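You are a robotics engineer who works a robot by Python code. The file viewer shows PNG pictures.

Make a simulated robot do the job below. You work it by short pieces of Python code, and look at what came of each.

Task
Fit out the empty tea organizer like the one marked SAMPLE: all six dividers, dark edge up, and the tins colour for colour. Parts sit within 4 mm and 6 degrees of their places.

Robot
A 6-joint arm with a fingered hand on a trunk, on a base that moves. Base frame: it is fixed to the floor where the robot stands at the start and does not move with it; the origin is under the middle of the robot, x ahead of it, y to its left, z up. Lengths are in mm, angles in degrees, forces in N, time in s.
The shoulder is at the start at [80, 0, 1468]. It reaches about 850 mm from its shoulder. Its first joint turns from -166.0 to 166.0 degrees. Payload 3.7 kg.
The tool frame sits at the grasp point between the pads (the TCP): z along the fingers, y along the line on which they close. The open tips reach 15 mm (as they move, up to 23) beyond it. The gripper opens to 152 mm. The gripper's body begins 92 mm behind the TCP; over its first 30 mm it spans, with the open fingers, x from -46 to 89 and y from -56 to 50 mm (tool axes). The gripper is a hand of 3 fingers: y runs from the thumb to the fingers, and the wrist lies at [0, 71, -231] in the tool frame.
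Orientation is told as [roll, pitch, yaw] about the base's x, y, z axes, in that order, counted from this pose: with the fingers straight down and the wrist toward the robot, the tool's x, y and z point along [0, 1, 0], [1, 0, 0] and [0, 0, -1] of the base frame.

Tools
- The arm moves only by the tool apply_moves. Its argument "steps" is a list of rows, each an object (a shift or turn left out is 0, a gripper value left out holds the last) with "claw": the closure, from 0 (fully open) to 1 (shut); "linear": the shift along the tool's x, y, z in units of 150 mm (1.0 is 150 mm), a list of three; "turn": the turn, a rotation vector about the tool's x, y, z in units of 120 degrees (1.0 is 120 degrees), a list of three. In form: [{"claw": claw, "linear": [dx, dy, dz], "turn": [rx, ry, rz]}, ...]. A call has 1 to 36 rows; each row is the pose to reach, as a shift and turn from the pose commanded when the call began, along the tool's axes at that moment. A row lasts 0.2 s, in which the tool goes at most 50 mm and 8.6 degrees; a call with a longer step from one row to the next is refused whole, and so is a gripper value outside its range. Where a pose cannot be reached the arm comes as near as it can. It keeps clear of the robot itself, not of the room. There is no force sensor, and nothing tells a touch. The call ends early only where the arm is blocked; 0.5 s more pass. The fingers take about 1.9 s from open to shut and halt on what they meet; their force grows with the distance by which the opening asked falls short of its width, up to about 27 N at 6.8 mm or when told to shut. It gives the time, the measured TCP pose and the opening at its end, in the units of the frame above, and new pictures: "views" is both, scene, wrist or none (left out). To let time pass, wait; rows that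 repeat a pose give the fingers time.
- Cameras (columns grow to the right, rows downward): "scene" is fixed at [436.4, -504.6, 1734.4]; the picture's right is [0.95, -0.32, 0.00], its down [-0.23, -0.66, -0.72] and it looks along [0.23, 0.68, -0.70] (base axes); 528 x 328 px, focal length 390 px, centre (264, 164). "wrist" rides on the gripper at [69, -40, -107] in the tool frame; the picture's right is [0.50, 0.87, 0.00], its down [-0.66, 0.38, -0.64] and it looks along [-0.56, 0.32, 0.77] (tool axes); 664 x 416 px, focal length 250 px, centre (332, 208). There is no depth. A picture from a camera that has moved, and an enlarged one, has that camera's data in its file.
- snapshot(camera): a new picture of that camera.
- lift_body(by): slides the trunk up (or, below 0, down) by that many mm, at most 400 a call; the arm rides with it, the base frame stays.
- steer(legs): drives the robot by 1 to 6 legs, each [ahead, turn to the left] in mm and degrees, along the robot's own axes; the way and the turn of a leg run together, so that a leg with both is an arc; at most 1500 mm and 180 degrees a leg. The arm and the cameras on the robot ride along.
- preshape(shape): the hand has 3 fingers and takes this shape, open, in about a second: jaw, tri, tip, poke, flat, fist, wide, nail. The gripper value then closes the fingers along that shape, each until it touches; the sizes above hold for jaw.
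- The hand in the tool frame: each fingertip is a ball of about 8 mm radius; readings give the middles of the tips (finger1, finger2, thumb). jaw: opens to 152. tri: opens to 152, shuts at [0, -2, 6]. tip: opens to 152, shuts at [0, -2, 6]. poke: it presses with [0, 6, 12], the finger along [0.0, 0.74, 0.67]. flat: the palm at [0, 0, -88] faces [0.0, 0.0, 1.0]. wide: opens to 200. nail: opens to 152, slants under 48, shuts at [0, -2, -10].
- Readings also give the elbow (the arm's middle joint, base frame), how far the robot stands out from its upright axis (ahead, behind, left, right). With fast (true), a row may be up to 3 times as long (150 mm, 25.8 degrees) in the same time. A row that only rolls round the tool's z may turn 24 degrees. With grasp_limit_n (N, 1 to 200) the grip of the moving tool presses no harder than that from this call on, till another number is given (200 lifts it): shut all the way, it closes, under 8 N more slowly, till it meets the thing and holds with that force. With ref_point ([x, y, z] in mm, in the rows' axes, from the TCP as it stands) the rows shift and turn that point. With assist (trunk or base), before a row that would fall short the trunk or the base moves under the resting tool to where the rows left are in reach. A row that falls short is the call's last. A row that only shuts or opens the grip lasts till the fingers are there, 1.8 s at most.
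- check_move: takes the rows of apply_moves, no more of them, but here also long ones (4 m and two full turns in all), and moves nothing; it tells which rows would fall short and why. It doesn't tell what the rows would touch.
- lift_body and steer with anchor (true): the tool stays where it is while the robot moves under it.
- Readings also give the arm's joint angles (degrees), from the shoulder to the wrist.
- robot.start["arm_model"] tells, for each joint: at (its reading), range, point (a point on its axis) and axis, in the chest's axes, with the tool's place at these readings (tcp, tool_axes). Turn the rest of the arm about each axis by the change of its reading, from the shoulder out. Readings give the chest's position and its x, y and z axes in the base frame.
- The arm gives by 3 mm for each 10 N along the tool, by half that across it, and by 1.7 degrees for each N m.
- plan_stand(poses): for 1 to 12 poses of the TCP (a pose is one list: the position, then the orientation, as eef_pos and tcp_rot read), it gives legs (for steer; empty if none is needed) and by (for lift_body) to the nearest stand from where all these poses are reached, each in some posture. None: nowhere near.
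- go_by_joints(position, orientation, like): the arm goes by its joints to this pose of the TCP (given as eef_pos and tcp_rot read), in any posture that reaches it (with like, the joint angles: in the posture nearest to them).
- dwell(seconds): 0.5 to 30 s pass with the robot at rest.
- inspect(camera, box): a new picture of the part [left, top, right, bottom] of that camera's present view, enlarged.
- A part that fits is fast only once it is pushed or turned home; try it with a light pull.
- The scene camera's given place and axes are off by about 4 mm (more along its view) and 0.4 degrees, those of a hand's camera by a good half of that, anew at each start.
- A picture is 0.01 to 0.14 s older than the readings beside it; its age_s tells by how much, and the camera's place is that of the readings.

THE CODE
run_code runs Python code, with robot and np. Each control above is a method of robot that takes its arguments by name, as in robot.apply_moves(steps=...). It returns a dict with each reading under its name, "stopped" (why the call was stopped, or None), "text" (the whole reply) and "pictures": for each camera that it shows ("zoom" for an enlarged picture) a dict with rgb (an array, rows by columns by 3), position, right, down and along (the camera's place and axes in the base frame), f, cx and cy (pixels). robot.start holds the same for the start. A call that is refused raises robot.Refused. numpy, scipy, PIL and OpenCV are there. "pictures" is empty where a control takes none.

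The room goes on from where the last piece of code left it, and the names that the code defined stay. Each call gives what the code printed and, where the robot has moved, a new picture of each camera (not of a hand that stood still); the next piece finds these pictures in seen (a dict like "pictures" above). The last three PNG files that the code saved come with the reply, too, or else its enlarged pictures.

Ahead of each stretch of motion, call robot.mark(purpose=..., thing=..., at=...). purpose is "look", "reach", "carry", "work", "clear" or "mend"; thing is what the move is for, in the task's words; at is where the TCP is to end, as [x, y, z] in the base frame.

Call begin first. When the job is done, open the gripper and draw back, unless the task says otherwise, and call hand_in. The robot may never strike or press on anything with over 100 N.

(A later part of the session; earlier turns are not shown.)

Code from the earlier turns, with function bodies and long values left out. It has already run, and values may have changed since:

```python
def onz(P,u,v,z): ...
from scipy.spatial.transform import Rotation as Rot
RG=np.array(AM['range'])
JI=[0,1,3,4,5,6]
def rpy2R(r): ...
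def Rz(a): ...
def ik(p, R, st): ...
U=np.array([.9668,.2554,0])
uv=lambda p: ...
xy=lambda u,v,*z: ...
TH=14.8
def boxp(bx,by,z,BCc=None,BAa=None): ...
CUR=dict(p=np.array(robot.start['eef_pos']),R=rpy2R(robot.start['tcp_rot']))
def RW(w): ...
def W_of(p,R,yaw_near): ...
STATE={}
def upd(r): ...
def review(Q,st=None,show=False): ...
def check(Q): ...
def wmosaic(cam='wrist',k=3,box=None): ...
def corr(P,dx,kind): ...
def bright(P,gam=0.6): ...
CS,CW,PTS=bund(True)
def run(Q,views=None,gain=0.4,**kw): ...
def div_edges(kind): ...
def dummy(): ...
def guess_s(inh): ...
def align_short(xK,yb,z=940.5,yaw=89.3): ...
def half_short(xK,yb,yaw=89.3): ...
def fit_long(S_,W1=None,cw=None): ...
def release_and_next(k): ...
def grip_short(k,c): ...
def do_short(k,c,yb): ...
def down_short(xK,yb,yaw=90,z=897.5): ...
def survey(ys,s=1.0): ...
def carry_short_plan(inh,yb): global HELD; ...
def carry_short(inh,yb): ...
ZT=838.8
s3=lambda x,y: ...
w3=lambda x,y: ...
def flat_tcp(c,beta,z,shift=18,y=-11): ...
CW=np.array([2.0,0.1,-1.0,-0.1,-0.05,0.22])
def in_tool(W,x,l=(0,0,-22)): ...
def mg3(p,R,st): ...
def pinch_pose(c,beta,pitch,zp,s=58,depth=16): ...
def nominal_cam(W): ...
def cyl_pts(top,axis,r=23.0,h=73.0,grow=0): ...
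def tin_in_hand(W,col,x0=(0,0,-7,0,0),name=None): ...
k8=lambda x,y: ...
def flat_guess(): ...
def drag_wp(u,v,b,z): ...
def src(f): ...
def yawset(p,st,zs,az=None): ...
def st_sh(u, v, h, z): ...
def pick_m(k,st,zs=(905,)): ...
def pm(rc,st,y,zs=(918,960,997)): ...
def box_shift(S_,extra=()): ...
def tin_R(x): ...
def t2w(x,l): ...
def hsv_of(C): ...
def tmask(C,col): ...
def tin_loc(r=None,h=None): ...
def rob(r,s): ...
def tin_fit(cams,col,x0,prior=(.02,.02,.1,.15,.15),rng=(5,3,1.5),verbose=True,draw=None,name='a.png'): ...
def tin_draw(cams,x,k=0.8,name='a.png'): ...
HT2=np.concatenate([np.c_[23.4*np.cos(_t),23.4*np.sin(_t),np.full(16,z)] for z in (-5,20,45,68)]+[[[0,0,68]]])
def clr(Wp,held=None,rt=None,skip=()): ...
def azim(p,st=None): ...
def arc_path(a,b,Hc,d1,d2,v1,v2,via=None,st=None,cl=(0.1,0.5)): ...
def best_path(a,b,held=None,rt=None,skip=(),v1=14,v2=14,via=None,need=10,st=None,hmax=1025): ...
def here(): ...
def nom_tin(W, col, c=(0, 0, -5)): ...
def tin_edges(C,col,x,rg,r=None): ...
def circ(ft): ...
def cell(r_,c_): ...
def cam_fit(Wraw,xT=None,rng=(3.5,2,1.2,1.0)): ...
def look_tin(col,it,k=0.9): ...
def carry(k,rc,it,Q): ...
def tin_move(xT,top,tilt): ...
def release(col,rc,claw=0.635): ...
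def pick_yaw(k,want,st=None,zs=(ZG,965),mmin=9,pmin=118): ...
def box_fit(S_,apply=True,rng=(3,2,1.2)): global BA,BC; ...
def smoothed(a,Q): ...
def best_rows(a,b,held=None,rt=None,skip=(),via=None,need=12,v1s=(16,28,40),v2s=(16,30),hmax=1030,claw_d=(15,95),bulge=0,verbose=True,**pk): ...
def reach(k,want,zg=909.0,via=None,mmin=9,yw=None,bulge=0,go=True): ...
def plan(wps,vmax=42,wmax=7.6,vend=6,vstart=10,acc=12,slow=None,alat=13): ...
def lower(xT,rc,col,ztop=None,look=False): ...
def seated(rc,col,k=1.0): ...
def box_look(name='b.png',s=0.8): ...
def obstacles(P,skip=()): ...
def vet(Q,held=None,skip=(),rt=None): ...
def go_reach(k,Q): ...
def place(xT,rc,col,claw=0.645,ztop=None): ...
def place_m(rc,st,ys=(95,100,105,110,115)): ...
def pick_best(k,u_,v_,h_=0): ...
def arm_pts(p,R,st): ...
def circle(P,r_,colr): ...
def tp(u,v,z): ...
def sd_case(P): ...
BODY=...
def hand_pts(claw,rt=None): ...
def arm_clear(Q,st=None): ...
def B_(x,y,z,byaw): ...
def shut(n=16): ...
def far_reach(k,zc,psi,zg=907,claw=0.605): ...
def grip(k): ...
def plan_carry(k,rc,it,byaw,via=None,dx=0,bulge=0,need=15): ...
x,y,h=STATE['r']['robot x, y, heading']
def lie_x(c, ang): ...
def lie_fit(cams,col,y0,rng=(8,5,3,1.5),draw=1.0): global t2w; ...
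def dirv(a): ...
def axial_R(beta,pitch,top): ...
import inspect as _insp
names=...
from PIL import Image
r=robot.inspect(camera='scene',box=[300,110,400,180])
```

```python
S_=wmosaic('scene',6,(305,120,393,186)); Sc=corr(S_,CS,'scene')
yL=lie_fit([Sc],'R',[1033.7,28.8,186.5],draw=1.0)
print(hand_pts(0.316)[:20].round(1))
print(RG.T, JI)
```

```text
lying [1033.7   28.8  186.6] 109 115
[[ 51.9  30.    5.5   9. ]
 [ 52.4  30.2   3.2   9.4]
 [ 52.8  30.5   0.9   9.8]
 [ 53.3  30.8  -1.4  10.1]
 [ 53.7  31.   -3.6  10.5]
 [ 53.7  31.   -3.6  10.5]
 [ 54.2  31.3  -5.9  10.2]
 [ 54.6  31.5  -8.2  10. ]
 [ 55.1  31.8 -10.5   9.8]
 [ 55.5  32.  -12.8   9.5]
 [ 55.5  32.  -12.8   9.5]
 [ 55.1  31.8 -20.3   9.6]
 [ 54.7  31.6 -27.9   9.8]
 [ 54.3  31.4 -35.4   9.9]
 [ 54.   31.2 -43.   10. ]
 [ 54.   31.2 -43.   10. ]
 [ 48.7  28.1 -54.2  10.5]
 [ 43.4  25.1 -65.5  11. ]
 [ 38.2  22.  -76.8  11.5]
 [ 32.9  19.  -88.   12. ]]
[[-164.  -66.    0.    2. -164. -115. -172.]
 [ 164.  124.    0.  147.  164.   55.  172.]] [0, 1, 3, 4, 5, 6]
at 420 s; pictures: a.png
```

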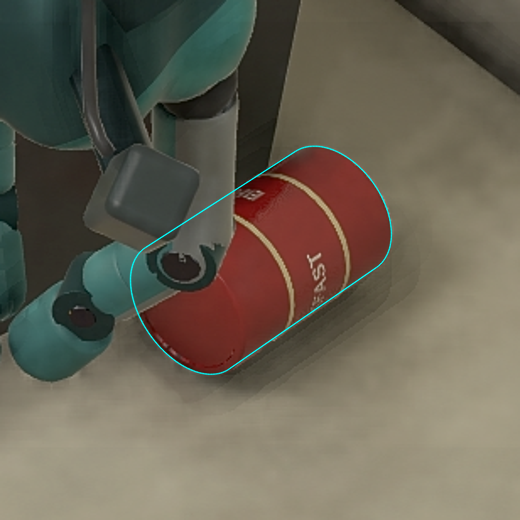

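```python
print(list(obstacles(np.zeros((1,3))).keys()))
print('box corners',[uv(boxp(a,b,0)).round(0)[:2] for a,b in ((95,152),(95,-152),(-95,152),(-95,-152))])
ZA=ZT+23.4
def g2_pose(c,beta,pitch=25,top='f2',s=8,dep=12,back=0):
    # c: table centre of the lying tin, beta: table direction lid->bottom
    d=dirv(beta); R=axial_R(beta,pitch,top); lid=np.r_[xy(*c),ZA]-37*d
    tipc=lid+d*(dep+35.5*0.5*np.sin(np.radians(pitch)))+[0,0,s]
    return tipc-R[:,2]*5.5-back*d,R
def allclr(p,R,st,claw,rt=None):
    H=hand_pts(claw,rt); P_=p+H[:,:3]@R.T; o=obstacles(P_,('table',)); h=min((v-H[:,3]).min() for v in o.values())
    A=arm_pts(p,R,st)[0]; o=obstacles(A,()); a=min(v.min() for v in o.values())-42
    wall=min((1185-P_@U-H[:,3]).min(),(1185-A@U-42).min())
    return h,a,wall
st0=CUR['st']
for zc in (1400,1425):
  st=(*st0[:3],zc)
  for c in ((1030,-60),(1030,-120),(990,-60),(990,-120)):
    for beta in (0,15,30,45):
        p,R=g2_pose(c,beta); pb,_=g2_pose(c,beta,back=35)
        q=ik(p,R,st)
        if q is None: print(zc,c,beta,None); continue
        lay=np.r_[xy(*c),872]; m0=mg3(lay,RW([0,0,0,beta+90+TH,0,-10]),st)
        print(zc,c,beta,'lay',round(m0),'g2',round(mg3(p,R,st)),round(mg3(pb+[0,0,10],R,st)),q.round(),np.round(allclr(pb,R,st,0.55)))
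dummy()
```

```text
['case', 'table', 'wall', 'in00', 'in01', 'in02', 'in03', 'in04', 'in10', 'in11', 'in12', 'in22', 'in21', 'in13', 'in23', 'in14', 'in24', 'front', 'back', 'left', 'right', 'hiback', 'div0', 'div1', 'div2', 'div3', 'div4', 'div5']
box corners [array([802., -45.]), array([ 745., -344.]), array([615.,  -9.]), array([ 558., -308.])]
1400 (1030, -60) 0 lay 26 g2 30 18 [ -4.  -2.   0.  88. -45. -54. -21.] [ -8.  41. 181.]
1400 (1030, -60) 15 lay 30 g2 29 18 [  8.  -3.   0.  88. -25. -38. -52.] [ -4.  30. 180.]
1400 (1030, -60) 30 lay 33 g2 26 29 [ 19.   1.   0.  84.   9. -34. -96.] [ 12.  28. 176.]
1400 (1030, -60) 45 lay 35 g2 32 36 [  26.    9.    0.   74.   36.  -40. -132.] [ 36.  34. 164.]
1400 (1030, -120) 0 lay 23 g2 32 20 [  8.  -1.   0.  87. -38. -46. -33.] [ -4.  29. 181.]
1400 (1030, -120) 15 lay 27 g2 26 26 [ 20.   0.   0.  85. -11. -34. -70.] [ -0.  28. 180.]
1400 (1030, -120) 30 lay 30 g2 27 32 [  29.    6.    0.   78.   22.  -35. -113.] [ 21.  28. 176.]
1400 (1030, -120) 45 lay 29 g2 29 26 [  34.   15.    0.   66.   43.  -44. -143.] [ 42.  38. 164.]
1400 (990, -60) 0 lay 21 g2 17 5 [ -4.  -9.   0.  94. -45. -54. -21.] [-22.  52. 221.]
1400 (990, -60) 15 lay 27 g2 16 6 [ 10.  -9.   0.  95. -23. -37. -54.] [-24.  38. 220.]
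1400 (990, -60) 30 lay 33 g2 25 19 [  22.   -5.    0.   91.   13.  -35. -101.] [ -4.  36. 216.]
1400 (990, -60) 45 lay 34 g2 36 33 [  30.    3.    0.   82.   37.  -44. -134.] [ 16.  28. 204.]
1400 (990, -120) 0 lay 26 g2 19 7 [ 10.  -8.   0.  93. -37. -45. -35.] [-24.  38. 221.]
1400 (990, -120) 15 lay 32 g2 23 14 [ 23.  -6.   0.  92.  -6. -34. -76.] [-18.  38. 220.]
1400 (990, -120) 30 lay 37 g2 30 34 [  33.   -0.    0.   85.   26.  -38. -119.] [ -3.  31. 216.]
1400 (990, -120) 45 lay 26 g2 27 24 [  38.    9.    0.   74.   44.  -48. -145.] [ 25.  28. 204.]
1425 (1030, -60) 0 lay 17 g2 32 20 [ -4.  -1.   0.  81. -48. -50. -16.] [ -8.  41. 181.]
1425 (1030, -60) 15 lay 22 g2 25 20 [  8.  -2.   0.  81. -29. -33. -47.] [ -4.  30. 180.]
1425 (1030, -60) 30 lay 26 g2 20 24 [ 19.   2.   0.  77.  11. -28. -98.] [ 12.  28. 176.]
1425 (1030, -60) 45 lay 28 g2 28 31 [  26.   10.    0.   67.   40.  -36. -138.] [ 36.  35. 164.]
1425 (1030, -120) 0 lay 13 g2 33 22 [  8.  -0.   0.  80. -42. -41. -27.] [ -4.  29. 181.]
1425 (1030, -120) 15 lay 18 g2 20 22 [ 20.   1.   0.  78. -13. -28. -68.] [ -0.  28. 180.]
1425 (1030, -120) 30 lay 22 g2 22 27 [  29.    7.    0.   71.   26.  -30. -118.] [ 21.  28. 176.]
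1425 (1030, -120) 45 lay 25 g2 21 20 [  34.   17.    0.   57.   49.  -39. -151.] [ 42.  41. 164.]
1425 (990, -60) 0 lay 26 g2 19 7 [ -4.  -8.   0.  88. -48. -50. -16.] [-22.  52. 221.]
1425 (990, -60) 15 lay 32 g2 18 7 [ 10.  -8.   0.  88. -27. -32. -50.] [-24.  38. 220.]
1425 (990, -60) 30 lay 38 g2 21 20 [  22.   -4.    0.   84.   15.  -29. -104.] [ -4.  36. 216.]
1425 (990, -60) 45 lay 35 g2 31 28 [  30.    4.    0.   75.   41.  -39. -140.] [ 16.  28. 204.]
1425 (990, -120) 0 lay 31 g2 21 9 [ 10.  -7.   0.  87. -41. -41. -30.] [-24.  38. 221.]
1425 (990, -120) 15 lay 37 g2 20 16 [ 23.  -5.   0.  85.  -8. -28. -75.] [-18.  38. 220.]
1425 (990, -120) 30 lay 39 g2 25 31 [  33.    1.    0.   78.   30.  -33. -123.] [ -3.  31. 216.]
1425 (990, -120) 45 lay 28 g2 21 18 [  38.   10.    0.   66.   48.  -44. -151.] [ 25.  28. 204.]
at 420 s; pictures: a.png
```

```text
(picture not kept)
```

```python
def erect_seq(c,beta,delta,cf,n=10,lift=25,pend=115):
    p0,R0=g2_pose(c,beta); d=dirv(beta); ctr=np.r_[xy(*c),ZA]; ax=np.array([-d[1],d[0],0]); out=[]
    for t in np.linspace(0,1,n):
        a=(pend-25)*t; dR=Rz(delta*t)@Rot.from_rotvec(np.radians(a)*ax).as_matrix()
        h=37*np.sin(np.radians(a))+23.4*np.cos(np.radians(a))
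        cc=np.r_[(1-t)*ctr[:2]+t*np.array(xy(*cf)),ZT+h+lift*np.sin(np.pi*t)**0.5]
        out.append((cc+dR@(p0-ctr),dR@R0))
    return out
for zc in (1400,1420):
  st=(*st0[:3],zc)
  for c,beta in (((1040,-80),45),((1030,-90),40)):
    for delta in (0,25,50):
      for cf in ((980,-100),(930,-130),(900,-100)):
        S=erect_seq(c,beta,delta,cf); m=[mg3(p,R,st) for p,R in S]; cl=np.array([allclr(p,R,st,0.7) for p,R in S]).min(0)
        q=ik(*S[-1],st)
        print(zc,c,beta,delta,cf,np.round(m),cl.round(),None if q is None else q.round())
dummy()
```

```text
1400 (1040, -80) 45 0 (980, -100) [33. 45. 51. 42. 33. 27. 23. 21. 20. 15.] [ -6.  -7. 104.] [  -8.   41.    0.   40.  -55.  -92. -104.]
1400 (1040, -80) 45 0 (930, -130) [33. 45. 51. 41. 33. 26. 22. 20. 18. 19.] [ 26.  25. 134.] [  -5.   28.    0.   65.  -56.  -96. -116.]
1400 (1040, -80) 45 0 (900, -100) [33. 45. 50. 40. 31. 24. 19. 16. 14. 14.] [  8.   7. 134.] [  -9.   22.    0.   74.  -57. -101. -116.]
1400 (1040, -80) 45 25 (980, -100) [33. 45. 49. 43. 37. 33. 31. 31. 32. 34.] [ -2.  -3. 134.] [ -10.   25.    0.   69.  -54.  -81. -128.]
1400 (1040, -80) 45 25 (930, -130) [33. 46. 48. 42. 36. 31. 29. 29. 31. 34.] [ 30.  29. 134.] [  -6.   15.    0.   85.  -53.  -81. -135.]
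1400 (1040, -80) 45 25 (900, -100) [33. 46. 48. 41. 34. 29. 27. 26. 27. 29.] [ 22.  21. 134.] [ -12.   11.    0.   91.  -54.  -86. -133.]
1400 (1040, -80) 45 50 (980, -100) [33. 43. 42. 39. 34. 30. 25. 21. 19. 21.] [ 26.  25. 134.] [  -8.   13.    0.   88.  -44.  -65. -151.]
1400 (1040, -80) 45 50 (930, -130) [33. 42. 40. 37. 32. 26. 21. 17. 14. 15.] [ 55.  44. 134.] [  -4.    5.    0.  100.  -40.  -64. -157.]
1400 (1040, -80) 45 50 (900, -100) [33. 42. 41. 37. 33. 28. 23. 19. 17. 19.] [ 50.  44. 134.] [ -10.   -0.    0.  105.  -44.  -69. -153.]
1400 (1030, -90) 40 0 (980, -100) [31. 44. 51. 40. 31. 25. 21. 19. 18.  4.] [ 3.  2. 95.] [ -7.  46.   0.  29. -54. -92. -97.]
1400 (1030, -90) 40 0 (930, -130) [31. 45. 50. 40. 31. 24. 20. 17. 16. 17.] [ 29.  28. 145.] [  -4.   30.    0.   60.  -56.  -98. -112.]
1400 (1030, -90) 40 0 (900, -100) [31. 45. 49. 39. 29. 22. 17. 13. 11. 11.] [  8.   7. 147.] [  -8.   24.    0.   71.  -56. -104. -113.]
1400 (1030, -90) 40 25 (980, -100) [31. 45. 51. 42. 35. 31. 29. 28. 29. 32.] [ -6.  -7. 133.] [ -10.   28.    0.   65.  -55.  -83. -124.]
1400 (1030, -90) 40 25 (930, -130) [31. 45. 50. 41. 34. 30. 27. 27. 28. 31.] [ 27.  26. 147.] [  -6.   18.    0.   81.  -54.  -84. -131.]
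1400 (1030, -90) 40 25 (900, -100) [31. 46. 50. 40. 33. 28. 25. 24. 24. 25.] [ 18.  17. 147.] [ -11.   13.    0.   88.  -55.  -90. -130.]
1400 (1030, -90) 40 50 (980, -100) [31. 46. 47. 43. 38. 34. 30. 26. 24. 26.] [ 20.  19. 141.] [  -9.   16.    0.   85.  -47.  -68. -146.]
1400 (1030, -90) 40 50 (930, -130) [31. 46. 45. 41. 36. 31. 25. 21. 19. 20.] [ 43.  38. 147.] [  -5.    7.    0.   97.  -44.  -68. -152.]
1400 (1030, -90) 40 50 (900, -100) [31. 46. 46. 41. 35. 32. 27. 23. 21. 24.] [ 43.  38. 147.] [ -11.    2.    0.  103.  -47.  -72. -148.]
1420 (1040, -80) 45 0 (980, -100) [29. 40. 51. 46. 37. 31. 27. 24. 23.  3.] [ -6.  -7. 104.] [ -8.  45.   0.  28. -55. -87. -98.]
1420 (1040, -80) 45 0 (930, -130) [29. 41. 52. 45. 37. 30. 26. 23. 21. 22.] [ 26.  25. 134.] [  -5.   28.    0.   60.  -56.  -93. -112.]
1420 (1040, -80) 45 0 (900, -100) [29. 41. 53. 44. 35. 28. 23. 19. 17. 16.] [  8.   7. 134.] [  -9.   22.    0.   70.  -56.  -99. -113.]
1420 (1040, -80) 45 25 (980, -100) [29. 41. 48. 47. 41. 37. 34. 34. 35. 37.] [ -2.  -3. 134.] [ -10.   26.    0.   64.  -55.  -78. -124.]
1420 (1040, -80) 45 25 (930, -130) [29. 42. 47. 46. 40. 35. 33. 33. 34. 36.] [ 30.  29. 134.] [  -6.   15.    0.   80.  -54.  -79. -131.]
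1420 (1040, -80) 45 25 (900, -100) [29. 42. 47. 45. 38. 33. 30. 29. 29. 31.] [ 22.  21. 134.] [ -12.   11.    0.   87.  -54.  -84. -130.]
1420 (1040, -80) 45 50 (980, -100) [29. 40. 40. 38. 34. 30. 26. 23. 22. 24.] [ 26.  25. 134.] [  -8.   13.    0.   84.  -45.  -62. -148.]
1420 (1040, -80) 45 50 (930, -130) [29. 39. 39. 36. 32. 27. 22. 18. 16. 18.] [ 55.  48. 134.] [  -4.    4.    0.   96.  -42.  -61. -154.]
1420 (1040, -80) 45 50 (900, -100) [29. 40. 40. 37. 33. 28. 24. 20. 19. 22.] [ 50.  48. 134.] [ -10.   -0.    0.  101.  -45.  -66. -150.]
1420 (1030, -90) 40 0 (980, -100) [ 27.  40.  52.  44.  35.  29.  24.  22.  21. -99.] [ 3.  2. 95.] None
1420 (1030, -90) 40 0 (930, -130) [27. 40. 52. 44. 35. 28. 23. 20. 19. 19.] [ 29.  28. 145.] [  -4.   31.    0.   55.  -55.  -96. -107.]
1420 (1030, -90) 40 0 (900, -100) [27. 41. 49. 43. 33. 26. 20. 16. 14. 13.] [  8.   7. 147.] [  -8.   25.    0.   66.  -55. -102. -109.]
1420 (1030, -90) 40 25 (980, -100) [27. 41. 52. 46. 39. 35. 32. 31. 32. 34.] [ -6.  -7. 133.] [ -10.   29.    0.   59.  -56.  -81. -120.]
1420 (1030, -90) 40 25 (930, -130) [27. 41. 52. 45. 38. 34. 31. 30. 31. 33.] [ 27.  26. 147.] [  -6.   18.    0.   77.  -55.  -82. -127.]
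1420 (1030, -90) 40 25 (900, -100) [27. 41. 53. 44. 37. 32. 28. 27. 27. 28.] [ 18.  17. 147.] [ -11.   13.    0.   84.  -55.  -87. -126.]
1420 (1030, -90) 40 50 (980, -100) [27. 41. 46. 43. 39. 35. 31. 28. 27. 29.] [ 20.  19. 141.] [  -9.   15.    0.   80.  -48.  -65. -143.]
1420 (1030, -90) 40 50 (930, -130) [27. 42. 44. 41. 36. 31. 27. 23. 21. 23.] [ 43.  40. 147.] [  -5.    6.    0.   93.  -45.  -65. -149.]
1420 (1030, -90) 40 50 (900, -100) [27. 42. 45. 42. 37. 33. 28. 25. 24. 27.] [ 43.  40. 147.] [ -11.    2.    0.   99.  -48.  -69. -145.]
at 420 s; pictures: a.png
```

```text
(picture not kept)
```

```python
def g1_pose(y,roll=-14,fy=8,fz=11,dyaw=0):
    yaw=y[2]-90+dyaw; w=[0,0,0,yaw+TH,0,roll]; R=RW(w); n=dirv(yaw)
    fc=np.r_[xy(y[0],y[1]),ZA]+n*fy+[0,0,fz]
    return np.r_[fc-R@[0,26,5.5],w[3:]]
def lie_sd(P,y):
    d=dirv(y[2]); X=P-np.r_[xy(y[0],y[1]),ZA]; a=X@d; r=np.linalg.norm(X-a[:,None]*d,axis=1)
    e=np.c_[np.abs(a)-37,r-23.4]; return np.linalg.norm(np.maximum(e,0),axis=1)+np.minimum(e.max(1),0)
st=(*st0[:3],1405)
for roll in (-10,-14,-18):
  for fy,fz in ((6,11),(8,12),(10,13)):
    w=g1_pose(yL,roll,fy,fz); R=RW(w); res_=[]
    for dz in (0,30,60,100):
        H=hand_pts(0.316); P_=w[:3]+[0,0,dz]+H[:,:3]@R.T
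        cs=sd_case(P_)-H[:,3]
        res_.append((round(cs[:60].min(),1),round(cs[60:].min(),1)))
    P_=w[:3]+H[:,:3]@R.T
    print(roll,fy,fz,uv(w[:3]).round(1),'case',res_,'table',round((P_[:,2]-H[:,3]).min()-ZT,1),'tin',round((lie_sd(P_,yL)-H[:,3]).min(),1),'m',round(mg3(w[:3],R,st)),arm_clear([w],st))
dummy()
```

```text
-10 6 11 [1036.     8.4  874.1] case [(np.float64(8.2), np.float64(9.7)), (np.float64(8.2), np.float64(33.7)), (np.float64(8.2), np.float64(33.8)), (np.float64(8.2), np.float64(34.5))] table 10.5 tin 5.9 m 23 12.7
-10 8 12 [1035.7   10.4  875.1] case [(np.float64(6.3), np.float64(9.0)), (np.float64(6.3), np.float64(31.8)), (np.float64(6.3), np.float64(31.8)), (np.float64(6.3), np.float64(32.6))] table 11.5 tin 5.9 m 23 12.0
-10 10 13 [1035.5   12.3  876.1] case [(np.float64(4.4), np.float64(8.4)), (np.float64(4.4), np.float64(29.9)), (np.float64(4.4), np.float64(29.9)), (np.float64(4.4), np.float64(30.8))] table 12.5 tin 5.9 m 24 11.4
-14 6 11 [1036.     8.4  872.2] case [(np.float64(8.7), np.float64(22.6)), (np.float64(8.7), np.float64(40.8)), (np.float64(8.7), np.float64(41.4)), (np.float64(8.7), np.float64(42.0))] table 4.6 tin 5.9 m 22 25.6
-14 8 12 [1035.7   10.4  873.2] case [(np.float64(6.7), np.float64(21.5)), (np.float64(6.7), np.float64(39.4)), (np.float64(6.7), np.float64(39.4)), (np.float64(6.7), np.float64(40.1))] table 5.6 tin 5.9 m 23 24.5
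-14 10 13 [1035.5   12.3  874.2] case [(np.float64(4.8), np.float64(20.5)), (np.float64(4.8), np.float64(37.4)), (np.float64(4.8), np.float64(37.4)), (np.float64(4.8), np.float64(38.2))] table 6.6 tin 5.9 m 23 23.5
-18 6 11 [1035.9    8.5  870.4] case [(np.float64(8.7), np.float64(36.4)), (np.float64(8.7), np.float64(46.1)), (np.float64(8.7), np.float64(48.8)), (np.float64(8.7), np.float64(49.4))] table -1.2 tin 5.9 m 21 39.4
-18 8 12 [1035.7   10.5  871.4] case [(np.float64(6.8), np.float64(35.0)), (np.float64(6.8), np.float64(44.8)), (np.float64(6.8), np.float64(46.8)), (np.float64(6.8), np.float64(47.4))] table -0.2 tin 5.9 m 22 38.0
-18 10 13 [1035.5   12.5  872.4] case [(np.float64(4.9), np.float64(33.7)), (np.float64(4.9), np.float64(43.7)), (np.float64(4.9), np.float64(44.8)), (np.float64(4.9), np.float64(45.5))] table 0.8 tin 5.9 m 22 36.7
at 420 s; pictures: a.png
```

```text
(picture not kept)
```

```python
G1=g1_pose(yL,-14,6.5,11.5); R1=RW(G1)
hov=G1[:3]-R1[:,2]*68   # after the trunk has come down
print(uv(hov),uv(G1[:3]))
h0=hov+[0,0,57]
a=here(); mid=np.r_[xy(940,-42),1013,a[3]-14,0,-7,0.6]
Q=plan([list(mid),[*h0,*G1[3:],0.316]],vmax=36)
review(Q); vet(Q); print(arm_clear(Q)); print(np.c_[[uv(q[:3]) for q in Q],Q[:,3:]].round(2))
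for dz in (0,20,40,57):
    s_=(*st0[:3],st0[3]-dz); print(np.round(allclr(h0-[0,0,dz],R1,s_,0.316)),round(mg3(h0-[0,0,dz],R1,s_)))
dummy()
```

```text
[1037.78   -7.48  938.73] [1035.9     8.86  872.75]
rows 8 min margin 9.8 at 3 min j2 2.3
rows 8 min margin 9.8 at 3 min j2 2.3
mast 9.8 ends [('case', 26.6), ('hiback', 76.4), ('wall', 80.8), ('in00', 92.0)] way [('case', 31.7), ('hiback', 78.7), ('wall', 94.6)]
check: every row is in reach
108.2
[[ 846.3   -58.94 1020.16  135.92   -0.     -0.86    0.94]
 [ 873.09  -55.47 1018.79  132.48   -0.     -2.56    0.84]
 [ 907.65  -49.33 1016.11  128.04   -0.     -4.82    0.71]
 [ 942.11  -41.45 1012.77  123.61    0.     -7.15    0.59]
 [ 975.91  -31.59 1008.2   119.27    0.     -9.5     0.49]
 [1006.99  -20.43 1002.48  115.29    0.    -11.73    0.4 ]
 [1027.74  -11.9   998.03  112.64    0.    -13.25    0.34]
 [1037.78   -7.48  995.73  111.36    0.    -14.      0.32]]
[ 27. 102.  86.] 17
[24. 85. 86.] 17
[24. 67. 86.] 17
[24. 51. 86.] 17
at 420 s; pictures: scene, wrist, a.png
```

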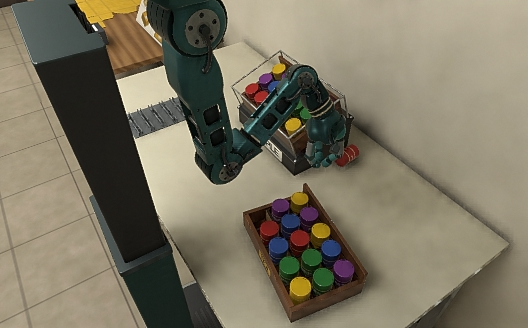

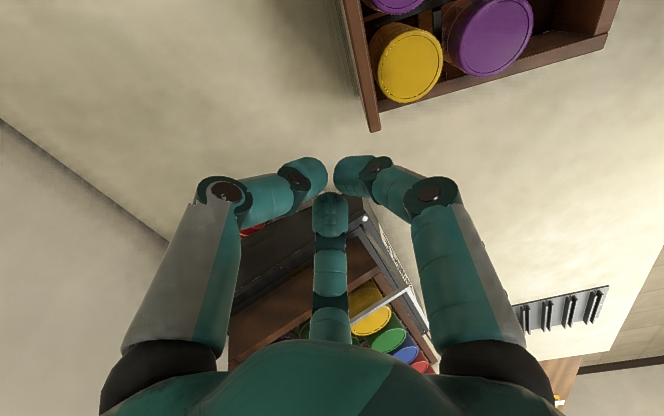

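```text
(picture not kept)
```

```python
for q in Q: print(ik(q[:3],RW(q),CUR['st']).round())
print(STATE['r']['joint angles'])
dummy()
```

```text
[  -3.    2.    0.  125.  -34. -102. -135.]
[  -3.    8.    0.  118.  -34. -104. -132.]
[  -3.   14.    0.  109.  -33. -105. -127.]
[  -3.   20.    0.   99.  -32. -105. -121.]
[  -3.   26.    0.   88.  -31. -104. -114.]
[  -3.   32.    0.   77.  -29. -102. -107.]
[  -3.   36.    0.   68.  -27. -100. -102.]
[  -4.   39.    0.   63.  -26.  -98. -100.]
[-3.2, -1.1, 0.0, 128.6, -34.1, -101.3, -136.5]
at 420 s; pictures: a.png
```

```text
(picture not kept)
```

```python
robot.mark(purpose='mend',thing='red tin that fell',at=[float(x) for x in G1[:3]])
r=run(Q,gain=0.5); print(r['fingertips'])
assert not r['stopped']
w_=CUR['w'].copy()
r=robot.lift_body(by=-57); upd(r); print(r['eef_pos'],r['tcp_rot'],r['chest position'],r['stopped'],r['fingertips'],uv(CUR['p']),CUR['w'])
W1=wmosaic(); Wc=corr(W1,CW,'wrist'); S_=wmosaic('scene',6,(305,110,393,186)); Sc=corr(S_,CS,'scene')
y1=lie_fit([Wc],'R',yL,draw=0); y2=lie_fit([Sc,Wc],'R',yL,draw=1.0)
```

```text
t 422.3 pos [1007.7, 257.8, 995.8] err [ 2.4 -0.   0.1  0.1  0.1  0.2] w 78.2 q [  -3.   39.    0.   63.  -26.  -98. -100.] zc 1461.8 stopped None
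[[41.2, 24.1, 6.0], [-41.6, 24.5, 6.0], [-0.1, -48.0, 7.1]]
[1006.2, 257.2, 939.1] [0.0, -13.7, 111.4] [439.2, 112.5, 1403.9] None [[52.5, 30.4, 5.9], [-52.5, 29.5, 6.3], [0.7, -59.9, 6.7]] [1038.48   -8.32  939.1 ] [1006.2  257.2  939.1  111.4    0.   -13.7]
lying [1034.6   31.1  186.6] 145 153
lying [1034.5   30.7  186.7] 165 299
at 424 s; pictures: scene, wrist, a.png
```

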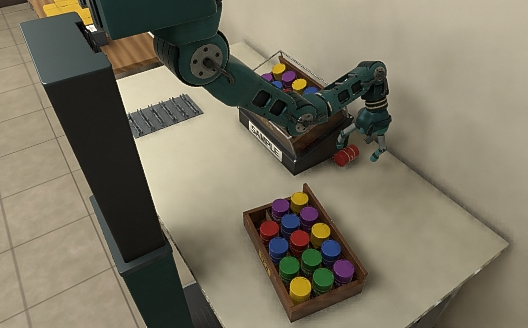

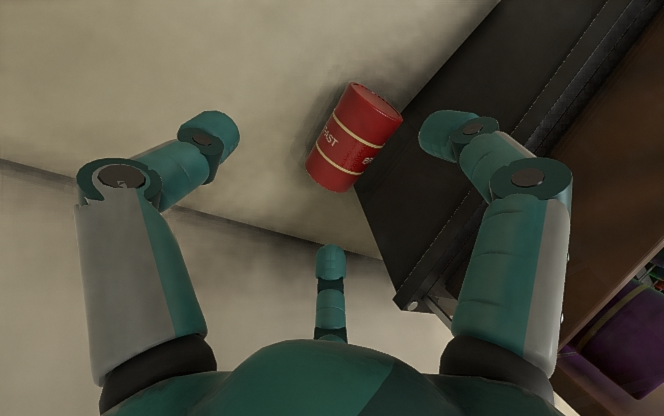

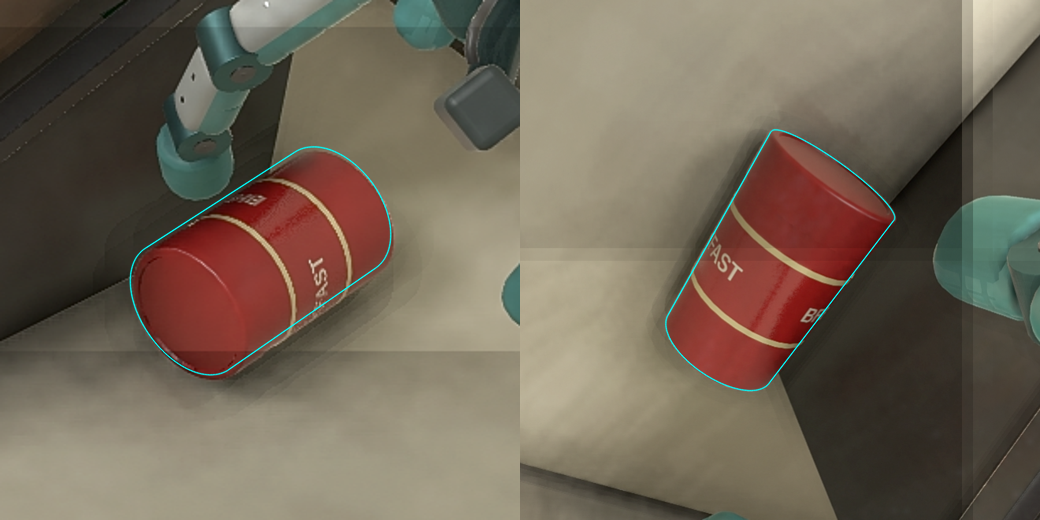

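```python
r=robot.snapshot(camera='wrist'); P0=r['pictures']['wrist']
sc=Wc['f']/P0['f']
for px in ((498,1),(450,57),(403,111),(355.5,190)):
    print(px,uv(onz(Wc,np.array(px)*sc+sc/2-0.5,ZT)).round(1))
y=np.array([1034.4,30.5,186.6]); G1=g1_pose(y,-14,5.5,11.5); R1=RW(G1)
H=hand_pts(0.316); P_=G1[:3]+H[:,:3]@R1.T
for i in (0,10,14,20,30,34,40): print(i,uv(P_[i]).round(1),H[i,3],round(sd_case(P_[i:i+1])[0]-H[i,3],1))
# where the model puts the case side
for u_ in (985,1030,1070,1085):
    print(u_,[ (z_,round(float(30+sd_case(np.r_[xy(u_,30),z_][None])[0]),1)) for z_ in (845,870,900,930,960)])
Image.fromarray(bright(P0['rgb']) if False else np.clip(P0['rgb'].astype(float)*2.2,0,255).astype('uint8')).resize((1328,832),Image.LANCZOS).save('w.png')
```

```text
Traceback (most recent call last):
  File "code211", line 4, in <module>
    print(px,uv(onz(Wc,np.array(px)*sc+sc/2-0.5,ZT)).round(1))
                ~~~^^^^^^^^^^^^^^^^^^^^^^^^^^^^^^^^
TypeError: onz() missing 1 required positional argument: 'z'
at 424 s; pictures: none, as the robot has not moved
```

```python
for px in ((498,1),(450,57),(403,111),(355.5,190)):
    print(px,uv(onz(Wc,*(np.array(px)*sc+sc/2-0.5),ZT)).round(1))
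y=np.array([1034.4,30.5,186.6]); G1=g1_pose(y,-14,5.5,11.5); R1=RW(G1)
H=hand_pts(0.316); P_=G1[:3]+H[:,:3]@R1.T
for i in (0,10,14,20,30,34,40): print(i,uv(P_[i]).round(1),H[i,3],round(sd_case(P_[i:i+1])[0]-H[i,3],1))
for u_ in (985,1030,1070,1085):
    print(u_,[ (z_,round(float(30+sd_case(np.r_[xy(u_,30),z_][None])[0]),1)) for z_ in (845,870,900,930,960)])
Image.fromarray(np.clip(P0['rgb'].astype(float)*2.2,0,255).astype('uint8')).resize((1328,832),Image.LANCZOS).save('w.png')
```

```text
(498, 1) [902.8  67.  838.8]
(450, 57) [943.9  68.  838.8]
(403, 111) [994.6  68.6 838.8]
(355.5, 190) [1087.3   92.2  838.8]
0 [981.6  33.8 874.7] 9.0 18.2
10 [978.4  31.  892.9] 9.5 20.5
14 [980.9  23.1 922. ] 10.0 27.9
20 [1084.9   45.8  874.7] 9.0 7.8
30 [1088.7   43.8  892.9] 9.5 10.8
34 [1088.1   35.5  922. ] 10.0 17.5
40 [1043.3  -46.9  852.9] 9.0 97.9
985 [(845, 61.0), (870, 61.0), (900, 61.0), (930, 61.0), (960, 61.9)]
1030 [(845, 61.0), (870, 61.0), (900, 61.0), (930, 61.0), (960, 61.0)]
1070 [(845, 61.0), (870, 61.0), (900, 61.0), (930, 61.0), (960, 61.0)]
1085 [(845, 61.9), (870, 61.9), (900, 61.9), (930, 61.9), (960, 61.9)]
at 424 s; pictures: w.png
```

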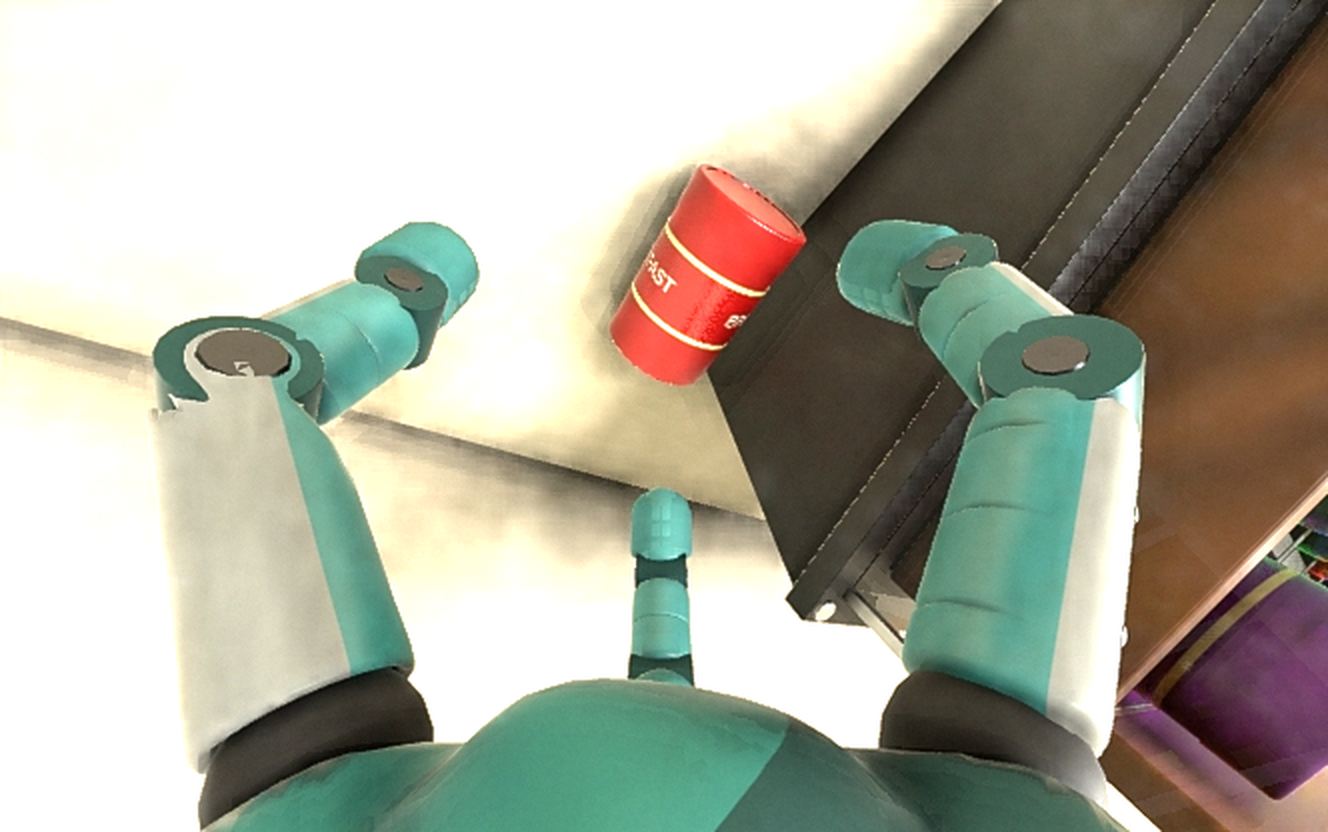

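```python
G1=g1_pose(y,-14,7,11.5); R1=RW(G1)
Q=plan([[*(G1[:3]-R1[:,2]*30),*G1[3:],0.316],[*G1,0.316]],vmax=26,vend=5); review(Q); assert check(Q)
r=run(Q,gain=0.4); print(r['fingertips'],uv(CUR['p']))
W1=wmosaic(); Wc=corr(W1,CW,'wrist'); y1=lie_fit([Wc],'R',y,draw=1.0)
ft=STATE['meas'][:3]+np.array(r['fingertips'])@RW(STATE['meas']).T
d=dirv(y1[2]); n=dirv(y1[2]-90); X=ft-np.r_[xy(*y1[:2]),ZA]; print(np.c_[X@d,X@n,X[:,2]].round(1))
```

```text
rows 4 min margin 18.7 at 0 min j2 38.4
check: every row is in reach
t 424.8 pos [999.2, 276.1, 872.3] err [-0.2  0.6 -0.4  0.1  0.2 -0.5] w 102.0 q [ -5.  39.   0.  48. -26. -86. -92.] zc 1403.9 stopped None
[[52.5, 30.4, 5.9], [-52.5, 29.5, 6.3], [0.7, -59.9, 6.7]] [1036.56   11.34  872.57]
lying [1034.6   31.7  186.4] 121 131
[[ 52.9  10.6  12.2]
 [-52.1  10.3  11.2]
 [  0.8 -76.4 -11.4]]
at 425 s; pictures: scene, wrist, a.png
```

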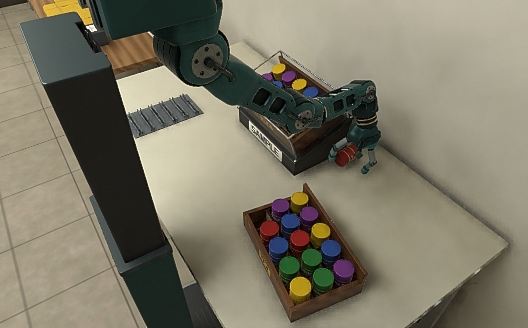

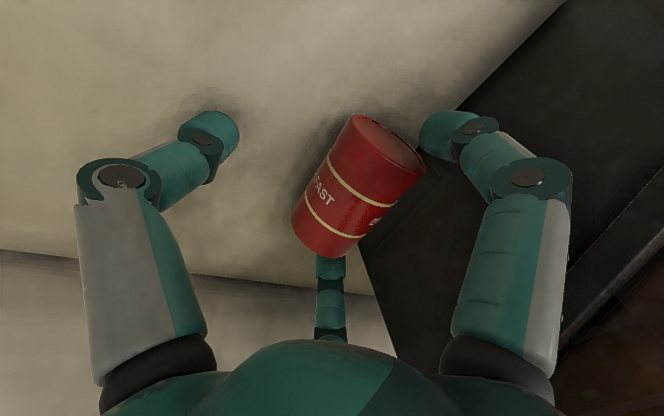

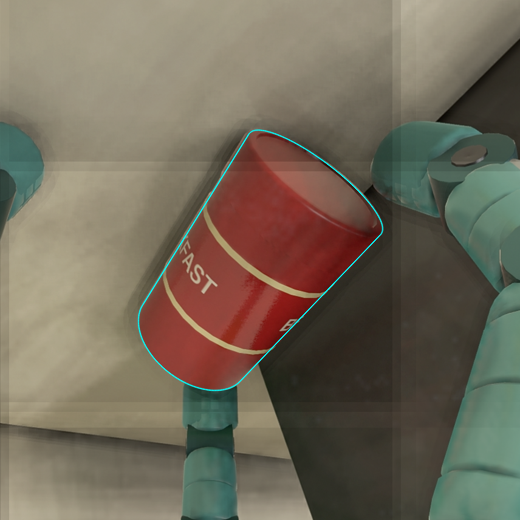

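```python
r=shut(14)
W1=wmosaic(); Wc=corr(W1,CW,'wrist'); y1=lie_fit([Wc],'R',y1,draw=1.0)
Rm=rpy2R(r['tcp_rot']); ft=np.array(r['eef_pos'])+np.array(r['fingertips'])@Rm.T
d=dirv(y1[2]); n=dirv(y1[2]-90); X=ft-np.r_[xy(*y1[:2]),ZA]; print(np.c_[X@d,X@n,X[:,2]].round(1), r['tcp_rot'])
```

```text
shut 428.7 46.1 [[41.6, 24.2, 5.2], [-43.2, 24.5, 5.3], [0.1, -4.8, 1.7]] centre [-0.7 40.6] r 45.4 [998.9, 276.1, 872.1]
lying [1034.1   40.5  186.5] 77 84
[[ 42.7  -4.2  11.1]
 [-42.1  -3.6  10.8]
 [  1.1 -33.    7.1]] [0.2, -14.5, 111.4]
at 429 s; pictures: scene, wrist, a.png
```

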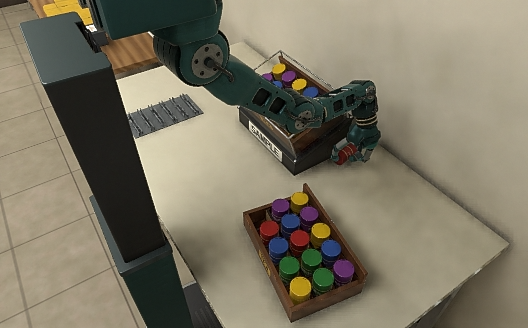

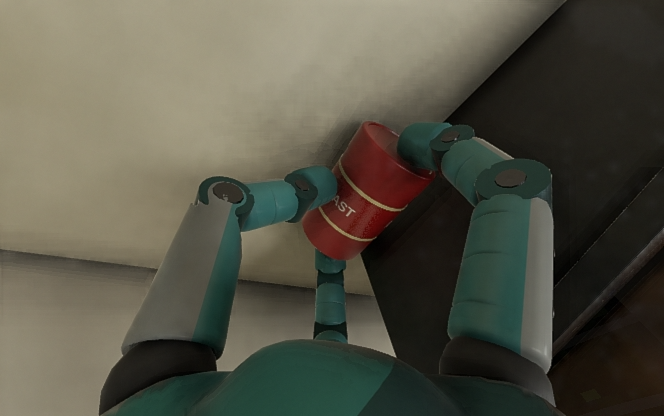

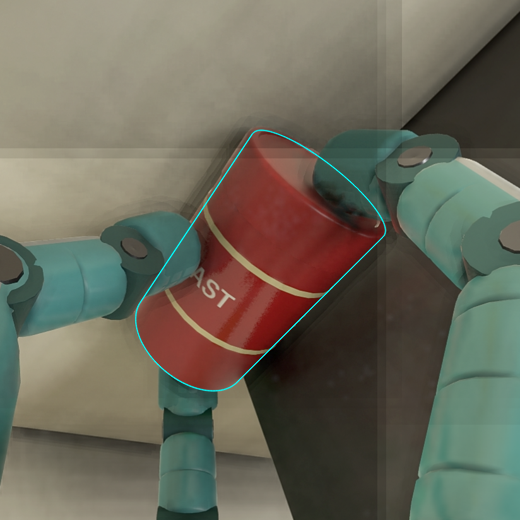

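```python
wg=np.r_[r['eef_pos'],111.4,0.2,-14.5]; wg=W_of(np.array(r['eef_pos']),rpy2R(r['tcp_rot']),111); Rg=RW(wg)
ct=Rg.T@(np.r_[xy(*y1[:2]),ZA]-wg[:3]); print(ct,wg)
def lay_pose(c,beta,dz=0):
    w=wg.copy(); w[3]+=beta-(y1[2]-180); w[:3]=np.r_[xy(*c),ZA+dz]-RW(w)@ct; return [*w,1.0]
wps=[lay_pose((1035,22),7,6),lay_pose((1038,-35),26,10),lay_pose((1040,-76),43.5,4),lay_pose((1040,-80),45,0.3)]
Q=plan(wps,vmax=22,wmax=6,vstart=6,vend=4,acc=7); review(Q); print(check(Q))
print(np.round([allclr(q[:3],RW(q),CUR['st'],0.45) for q in Q]).T)
print(np.c_[[uv(q[:3]) for q in Q],Q[:,3:]].round(1))
robot.mark(purpose='mend',thing='red tin that fell',at=[float(x) for x in Q[-1][:3]])
r=run(Q,gain=0.4); print(r['fingertips'])
W1=wmosaic(); Wc=corr(W1,CW,'wrist'); y1b=lie_fit([Wc],'R',[1040,-80,225],draw=1.0)
```

```text
[-1.13 25.37 16.78] [998.9  276.1  872.1  111.45   0.19 -14.5 ]
rows 10 min margin 4.8 at 9 min j2 39.2
check: every row is in reach
True
[[17. 31. 46. 56. 65. 66. 61. 57. 54. 53.]
 [29. 43. 49. 57. 67. 75. 84. 87. 86. 86.]
 [89. 88. 87. 83. 77. 71. 66. 62. 59. 58.]]
[[1036.8    3.3  875.4  111.5    0.1  -14.4    1. ]
 [1038.   -11.   878.6  112.3    0.2  -14.5    1. ]
 [1041.4  -29.5  880.5  117.     0.2  -14.5    1. ]
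 [1044.8  -43.1  881.5  122.6    0.2  -14.5    1. ]
 [1048.1  -55.2  882.   128.3    0.2  -14.5    1. ]
 [1051.4  -68.1  882.   133.9    0.2  -14.5    1. ]
 [1054.6  -79.6  880.8  139.6    0.2  -14.5    1. ]
 [1057.3  -89.7  878.6  144.7    0.2  -14.5    1. ]
 [1058.9  -97.   876.3  148.2    0.2  -14.5    1. ]
 [1059.6 -101.1  872.4  150.     0.2  -14.5    1. ]]
t 431.2 pos [1049.9, 172.8, 873.4] err [-0.4 -0.1  1.  -0.3 -0.  -0.1] w 44.1 q [   8.   49.    0.   29.  -17.  -58. -138.] zc 1403.9 stopped None
[[40.9, 24.1, 5.7], [-43.2, 24.5, 5.3], [0.2, -5.1, 2.7]]
lying [1042.4  -80.6  226.6] 60 97
at 431 s; pictures: scene, wrist, a.png
```

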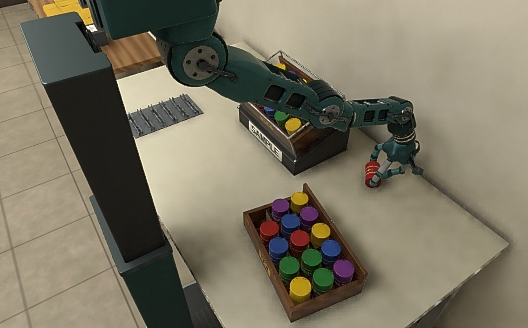

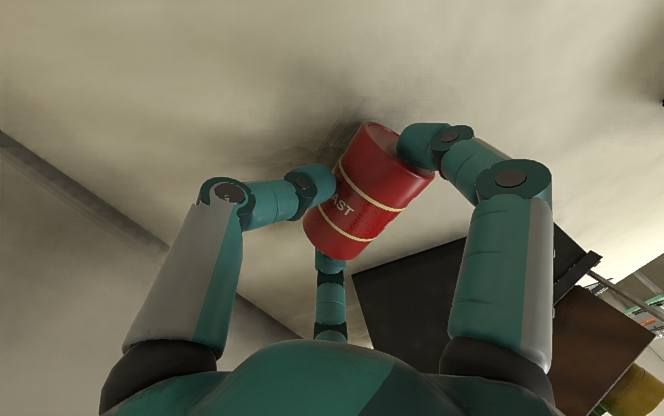

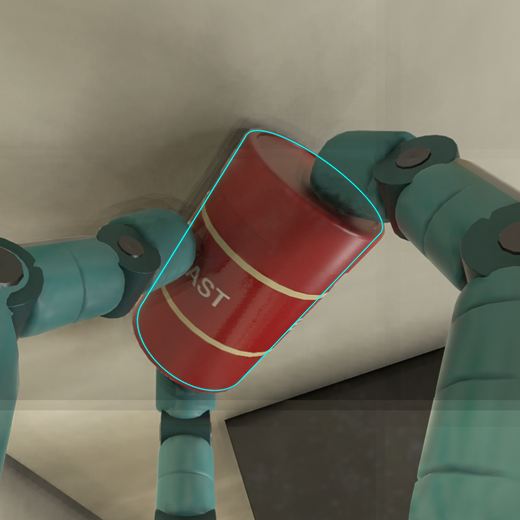

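```python
w=CUR['w'].copy(); w[2]-=0.6
r=run(np.array([[*w,0.33]]),gain=0); print(r['fingertips'])
W1=wmosaic(); Wc=corr(W1,CW,'wrist'); yW=lie_fit([Wc],'R',[1040,-80,225],draw=0)
S_=wmosaic('scene',6,(335,140,423,206)); Sc=corr(S_,CS,'scene'); yS=lie_fit([Sc],'R',yW,draw=0); yB=lie_fit([Sc,Wc],'R',yW,draw=1.0)
```

```text
t 434.1 pos [1051.5, 174.3, 871.2] err [ 1.4  1.4 -1.   0.2  0.1 -0.1] w 105.0 q [   8.   49.    0.   27.  -17.  -57. -138.] zc 1403.9 stopped None
[[51.0, 29.8, 6.2], [-51.4, 30.2, 6.3], [-0.1, -59.8, 5.7]]
lying [1046.3  -84.6  225.4] 134 142
lying [1045.8  -86.6  225.6] 83 94
lying [1046.5  -85.   225.8] 140 234
at 434 s; pictures: scene, wrist, a.png
```

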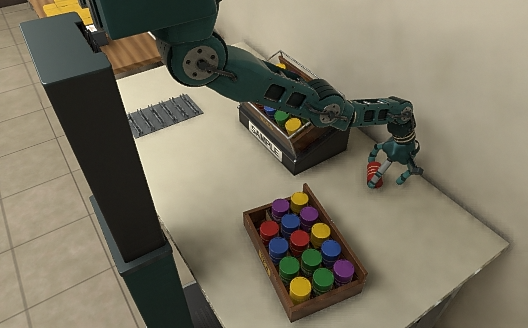

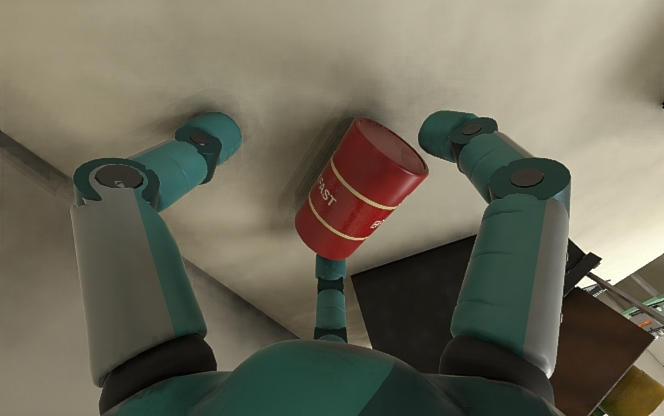

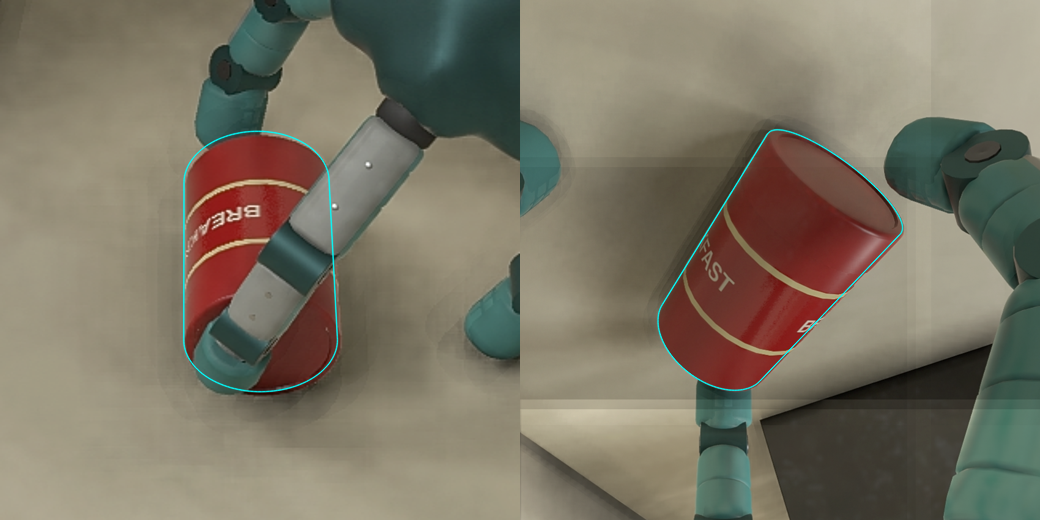

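```python
st=CUR['st']; c2=(1046.3,-85.0); b2=45.5
def tabclr(p,R,claw,rt=None):
    H=hand_pts(claw,rt); P_=p+H[:,:3]@R.T; z=P_[:,2]-H[:,3]-ZT; return z[:60].min(),z[60:].min()
for top in ('f1','f2','th'):
  for pitch in (20,25,30,33,36):
    p,R=g2_pose(c2,b2,pitch,top); q=ik(p,R,st)
    if q is None: print(top,pitch,None); continue
    print(top,pitch,round(mg3(p,R,st)),q.round(),np.round(allclr(p,R,st,0.55)),np.round(tabclr(p,R,0.55),1))
dummy()
```

```text
f1 20 None
f1 25 None
f1 30 None
f1 33 None
f1 36 None
f2 20 24 [  31.   15.    0.   60.   52.  -38. -148.] [ 45.  33. 122.] [  2.  -24.1]
f2 25 32 [  29.   14.    0.   66.   40.  -40. -138.] [ 61.  48. 122.] [  3.3 -12.3]
f2 30 34 [  27.   14.    0.   70.   30.  -42. -130.] [ 79.  63. 122.] [ 4.1 -0.4]
f2 33 36 [  25.   14.    0.   72.   24.  -44. -126.] [ 89.  70. 123.] [4.7 6.8]
f2 36 38 [  24.   14.    0.   74.   19.  -46. -123.] [ 99.  78. 123.] [ 5.3 14. ]
th 20 None
th 25 None
th 30 None
th 33 None
th 36 None
at 434 s; pictures: a.png
```

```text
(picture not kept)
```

```python
yT=np.array([*c2,b2+180]); PIT=34
p2,R2=g2_pose(c2,b2,PIT,'f2',s=8,dep=14)
pre=p2-R2[:,2]*36
a=here(); Ra=RW(a)
from scipy.spatial.transform import Slerp
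SL=Slerp([0,1],Rot.from_matrix([Ra,R2]))
def WP(p,R,claw,yn=None): return [*W_of(np.array(p,float),R,a[3] if yn is None else yn),claw]
w1=WP(a[:3]+[0,0,26],SL(0.03).as_matrix(),0.33)
pm_=0.55*a[:3]+0.45*pre; pm_[2]=925
w2=WP(pm_,SL(0.42).as_matrix(),0.43)
pm2=0.12*a[:3]+0.88*pre; pm2[2]=910
w3=WP(pm2,SL(0.82).as_matrix(),0.53)
w4=WP(pre,R2,0.55)
Q=plan([w1,w2,w3,w4],vmax=30,wmax=7,vstart=9,vend=6); review(Q); print(check(Q))
def tinclr(w,y):
    H=hand_pts(w[6]); return (lie_sd(w[:3]+H[:,:3]@RW(w).T,y)-H[:,3]).min()
X=smoothed(a,Q)
print('tin',np.round([tinclr(w,yT) for w in X[::max(1,len(X)//24)]]))
for q in Q: print(uv(q[:3]).round(),q[3:].round(2),ik(q[:3],RW(q),st).round(),np.round(allclr(q[:3],RW(q),st,q[6])),np.round(tabclr(q[:3],RW(q),q[6])),round(tinclr(q,yT),1))
print([round(np.degrees(Rot.from_matrix(RW(Q[i]).T@RW(Q[i+1])).magnitude()),1) for i in range(len(Q)-1)])
dummy()
```

```text
rows 13 min margin 12.9 at 0 min j2 12.2
check: every row is in reach
True
tin [ 3.  3.  3.  8. 16. 21. 25. 27. 28. 28. 26. 25. 23. 21. 18. 16. 15. 14. 14.  3.  3. 18. 26. 28. 26. 22. 18. 14. 14.]
[1059. -101.  886.] [149.49  -0.33 -14.56   0.33] [   7.   46.    0.   38.  -16.  -63. -140.] [54. 87. 59.] [ 18. 121.] 3.9
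[1059. -101.  903.] [148.06  -2.46 -14.69   0.33] [   8.   43.    0.   47.  -14.  -69. -141.] [57. 94. 62.] [ 35. 136.] 15.4
[1055. -103.  913.] [145.14  -6.82 -15.26   0.35] [  10.   39.    0.   57.  -10.  -72. -140.] [ 67. 105.  72.] [ 45. 139.] 21.8
[1048. -105.  920.] [141.33 -12.34 -16.18   0.38] [  13.   35.    0.   65.   -6.  -74. -139.] [ 82. 108.  87.] [ 52. 137.] 26.3
[1042. -108.  924.] [137.36 -17.72 -17.27   0.41] [  15.   31.    0.   72.   -2.  -74. -136.] [ 95. 107. 100.] [ 57. 131.] 28.5
[1036. -110.  925.] [133.13 -22.81 -18.67   0.44] [  18.   27.    0.   77.    2.  -73. -134.] [104. 103. 109.] [ 57. 122.] 28.3
[1031. -112.  923.] [128.77 -27.57 -20.7    0.47] [  20.   24.    0.   80.    5.  -71. -132.] [112. 103. 117.] [ 55. 109.] 26.5
[1026. -114.  919.] [124.33 -32.03 -23.2    0.5 ] [  22.   21.    0.   82.    9.  -68. -130.] [119. 102. 124.] [51. 94.] 24.2
[1021. -116.  914.] [119.74 -36.13 -26.02   0.52] [  24.   18.    0.   82.   13.  -65. -129.] [126. 101. 131.] [46. 79.] 21.7
[1018. -117.  909.] [114.92 -39.81 -29.04   0.53] [  26.   16.    0.   83.   16.  -61. -128.] [131.  98. 136.] [41. 64.] 19.2
[1015. -118.  902.] [109.99 -42.95 -32.4    0.54] [  28.   14.    0.   82.   20.  -56. -127.] [124. 101. 139.] [34. 48.] 16.1
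[1014. -119.  896.] [106.23 -44.99 -35.16   0.55] [  29.   13.    0.   80.   22.  -53. -127.] [107.  90. 141.] [28. 35.] 14.5
[1013. -119.  893.] [104.38 -45.89 -36.55   0.55] [  29.   12.    0.   80.   24.  -52. -127.] [ 99.  84. 142.] [25. 29.] 14.0
[np.float64(2.6), np.float64(5.3), np.float64(6.7), np.float64(6.6), np.float64(6.5), np.float64(6.2), np.float64(5.9), np.float64(5.6), np.float64(5.3), np.float64(4.9), np.float64(3.4), np.float64(1.6)]
at 434 s; pictures: scene, wrist, a.png
```

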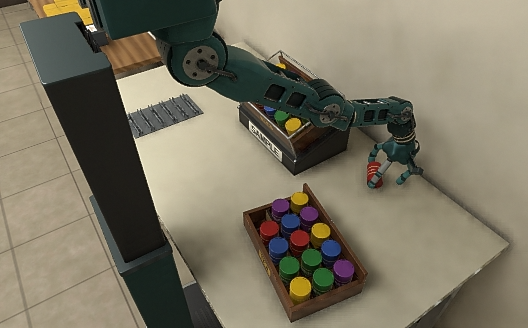

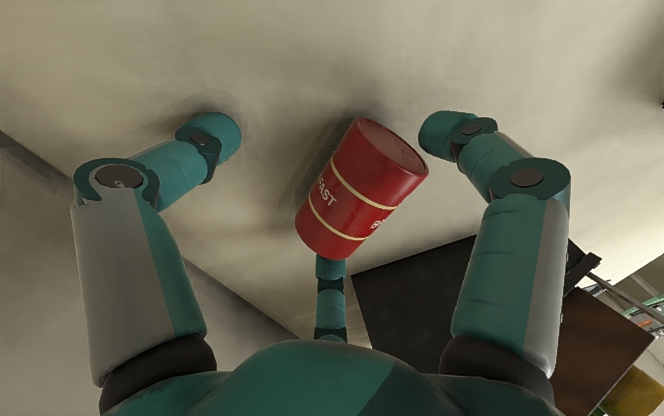

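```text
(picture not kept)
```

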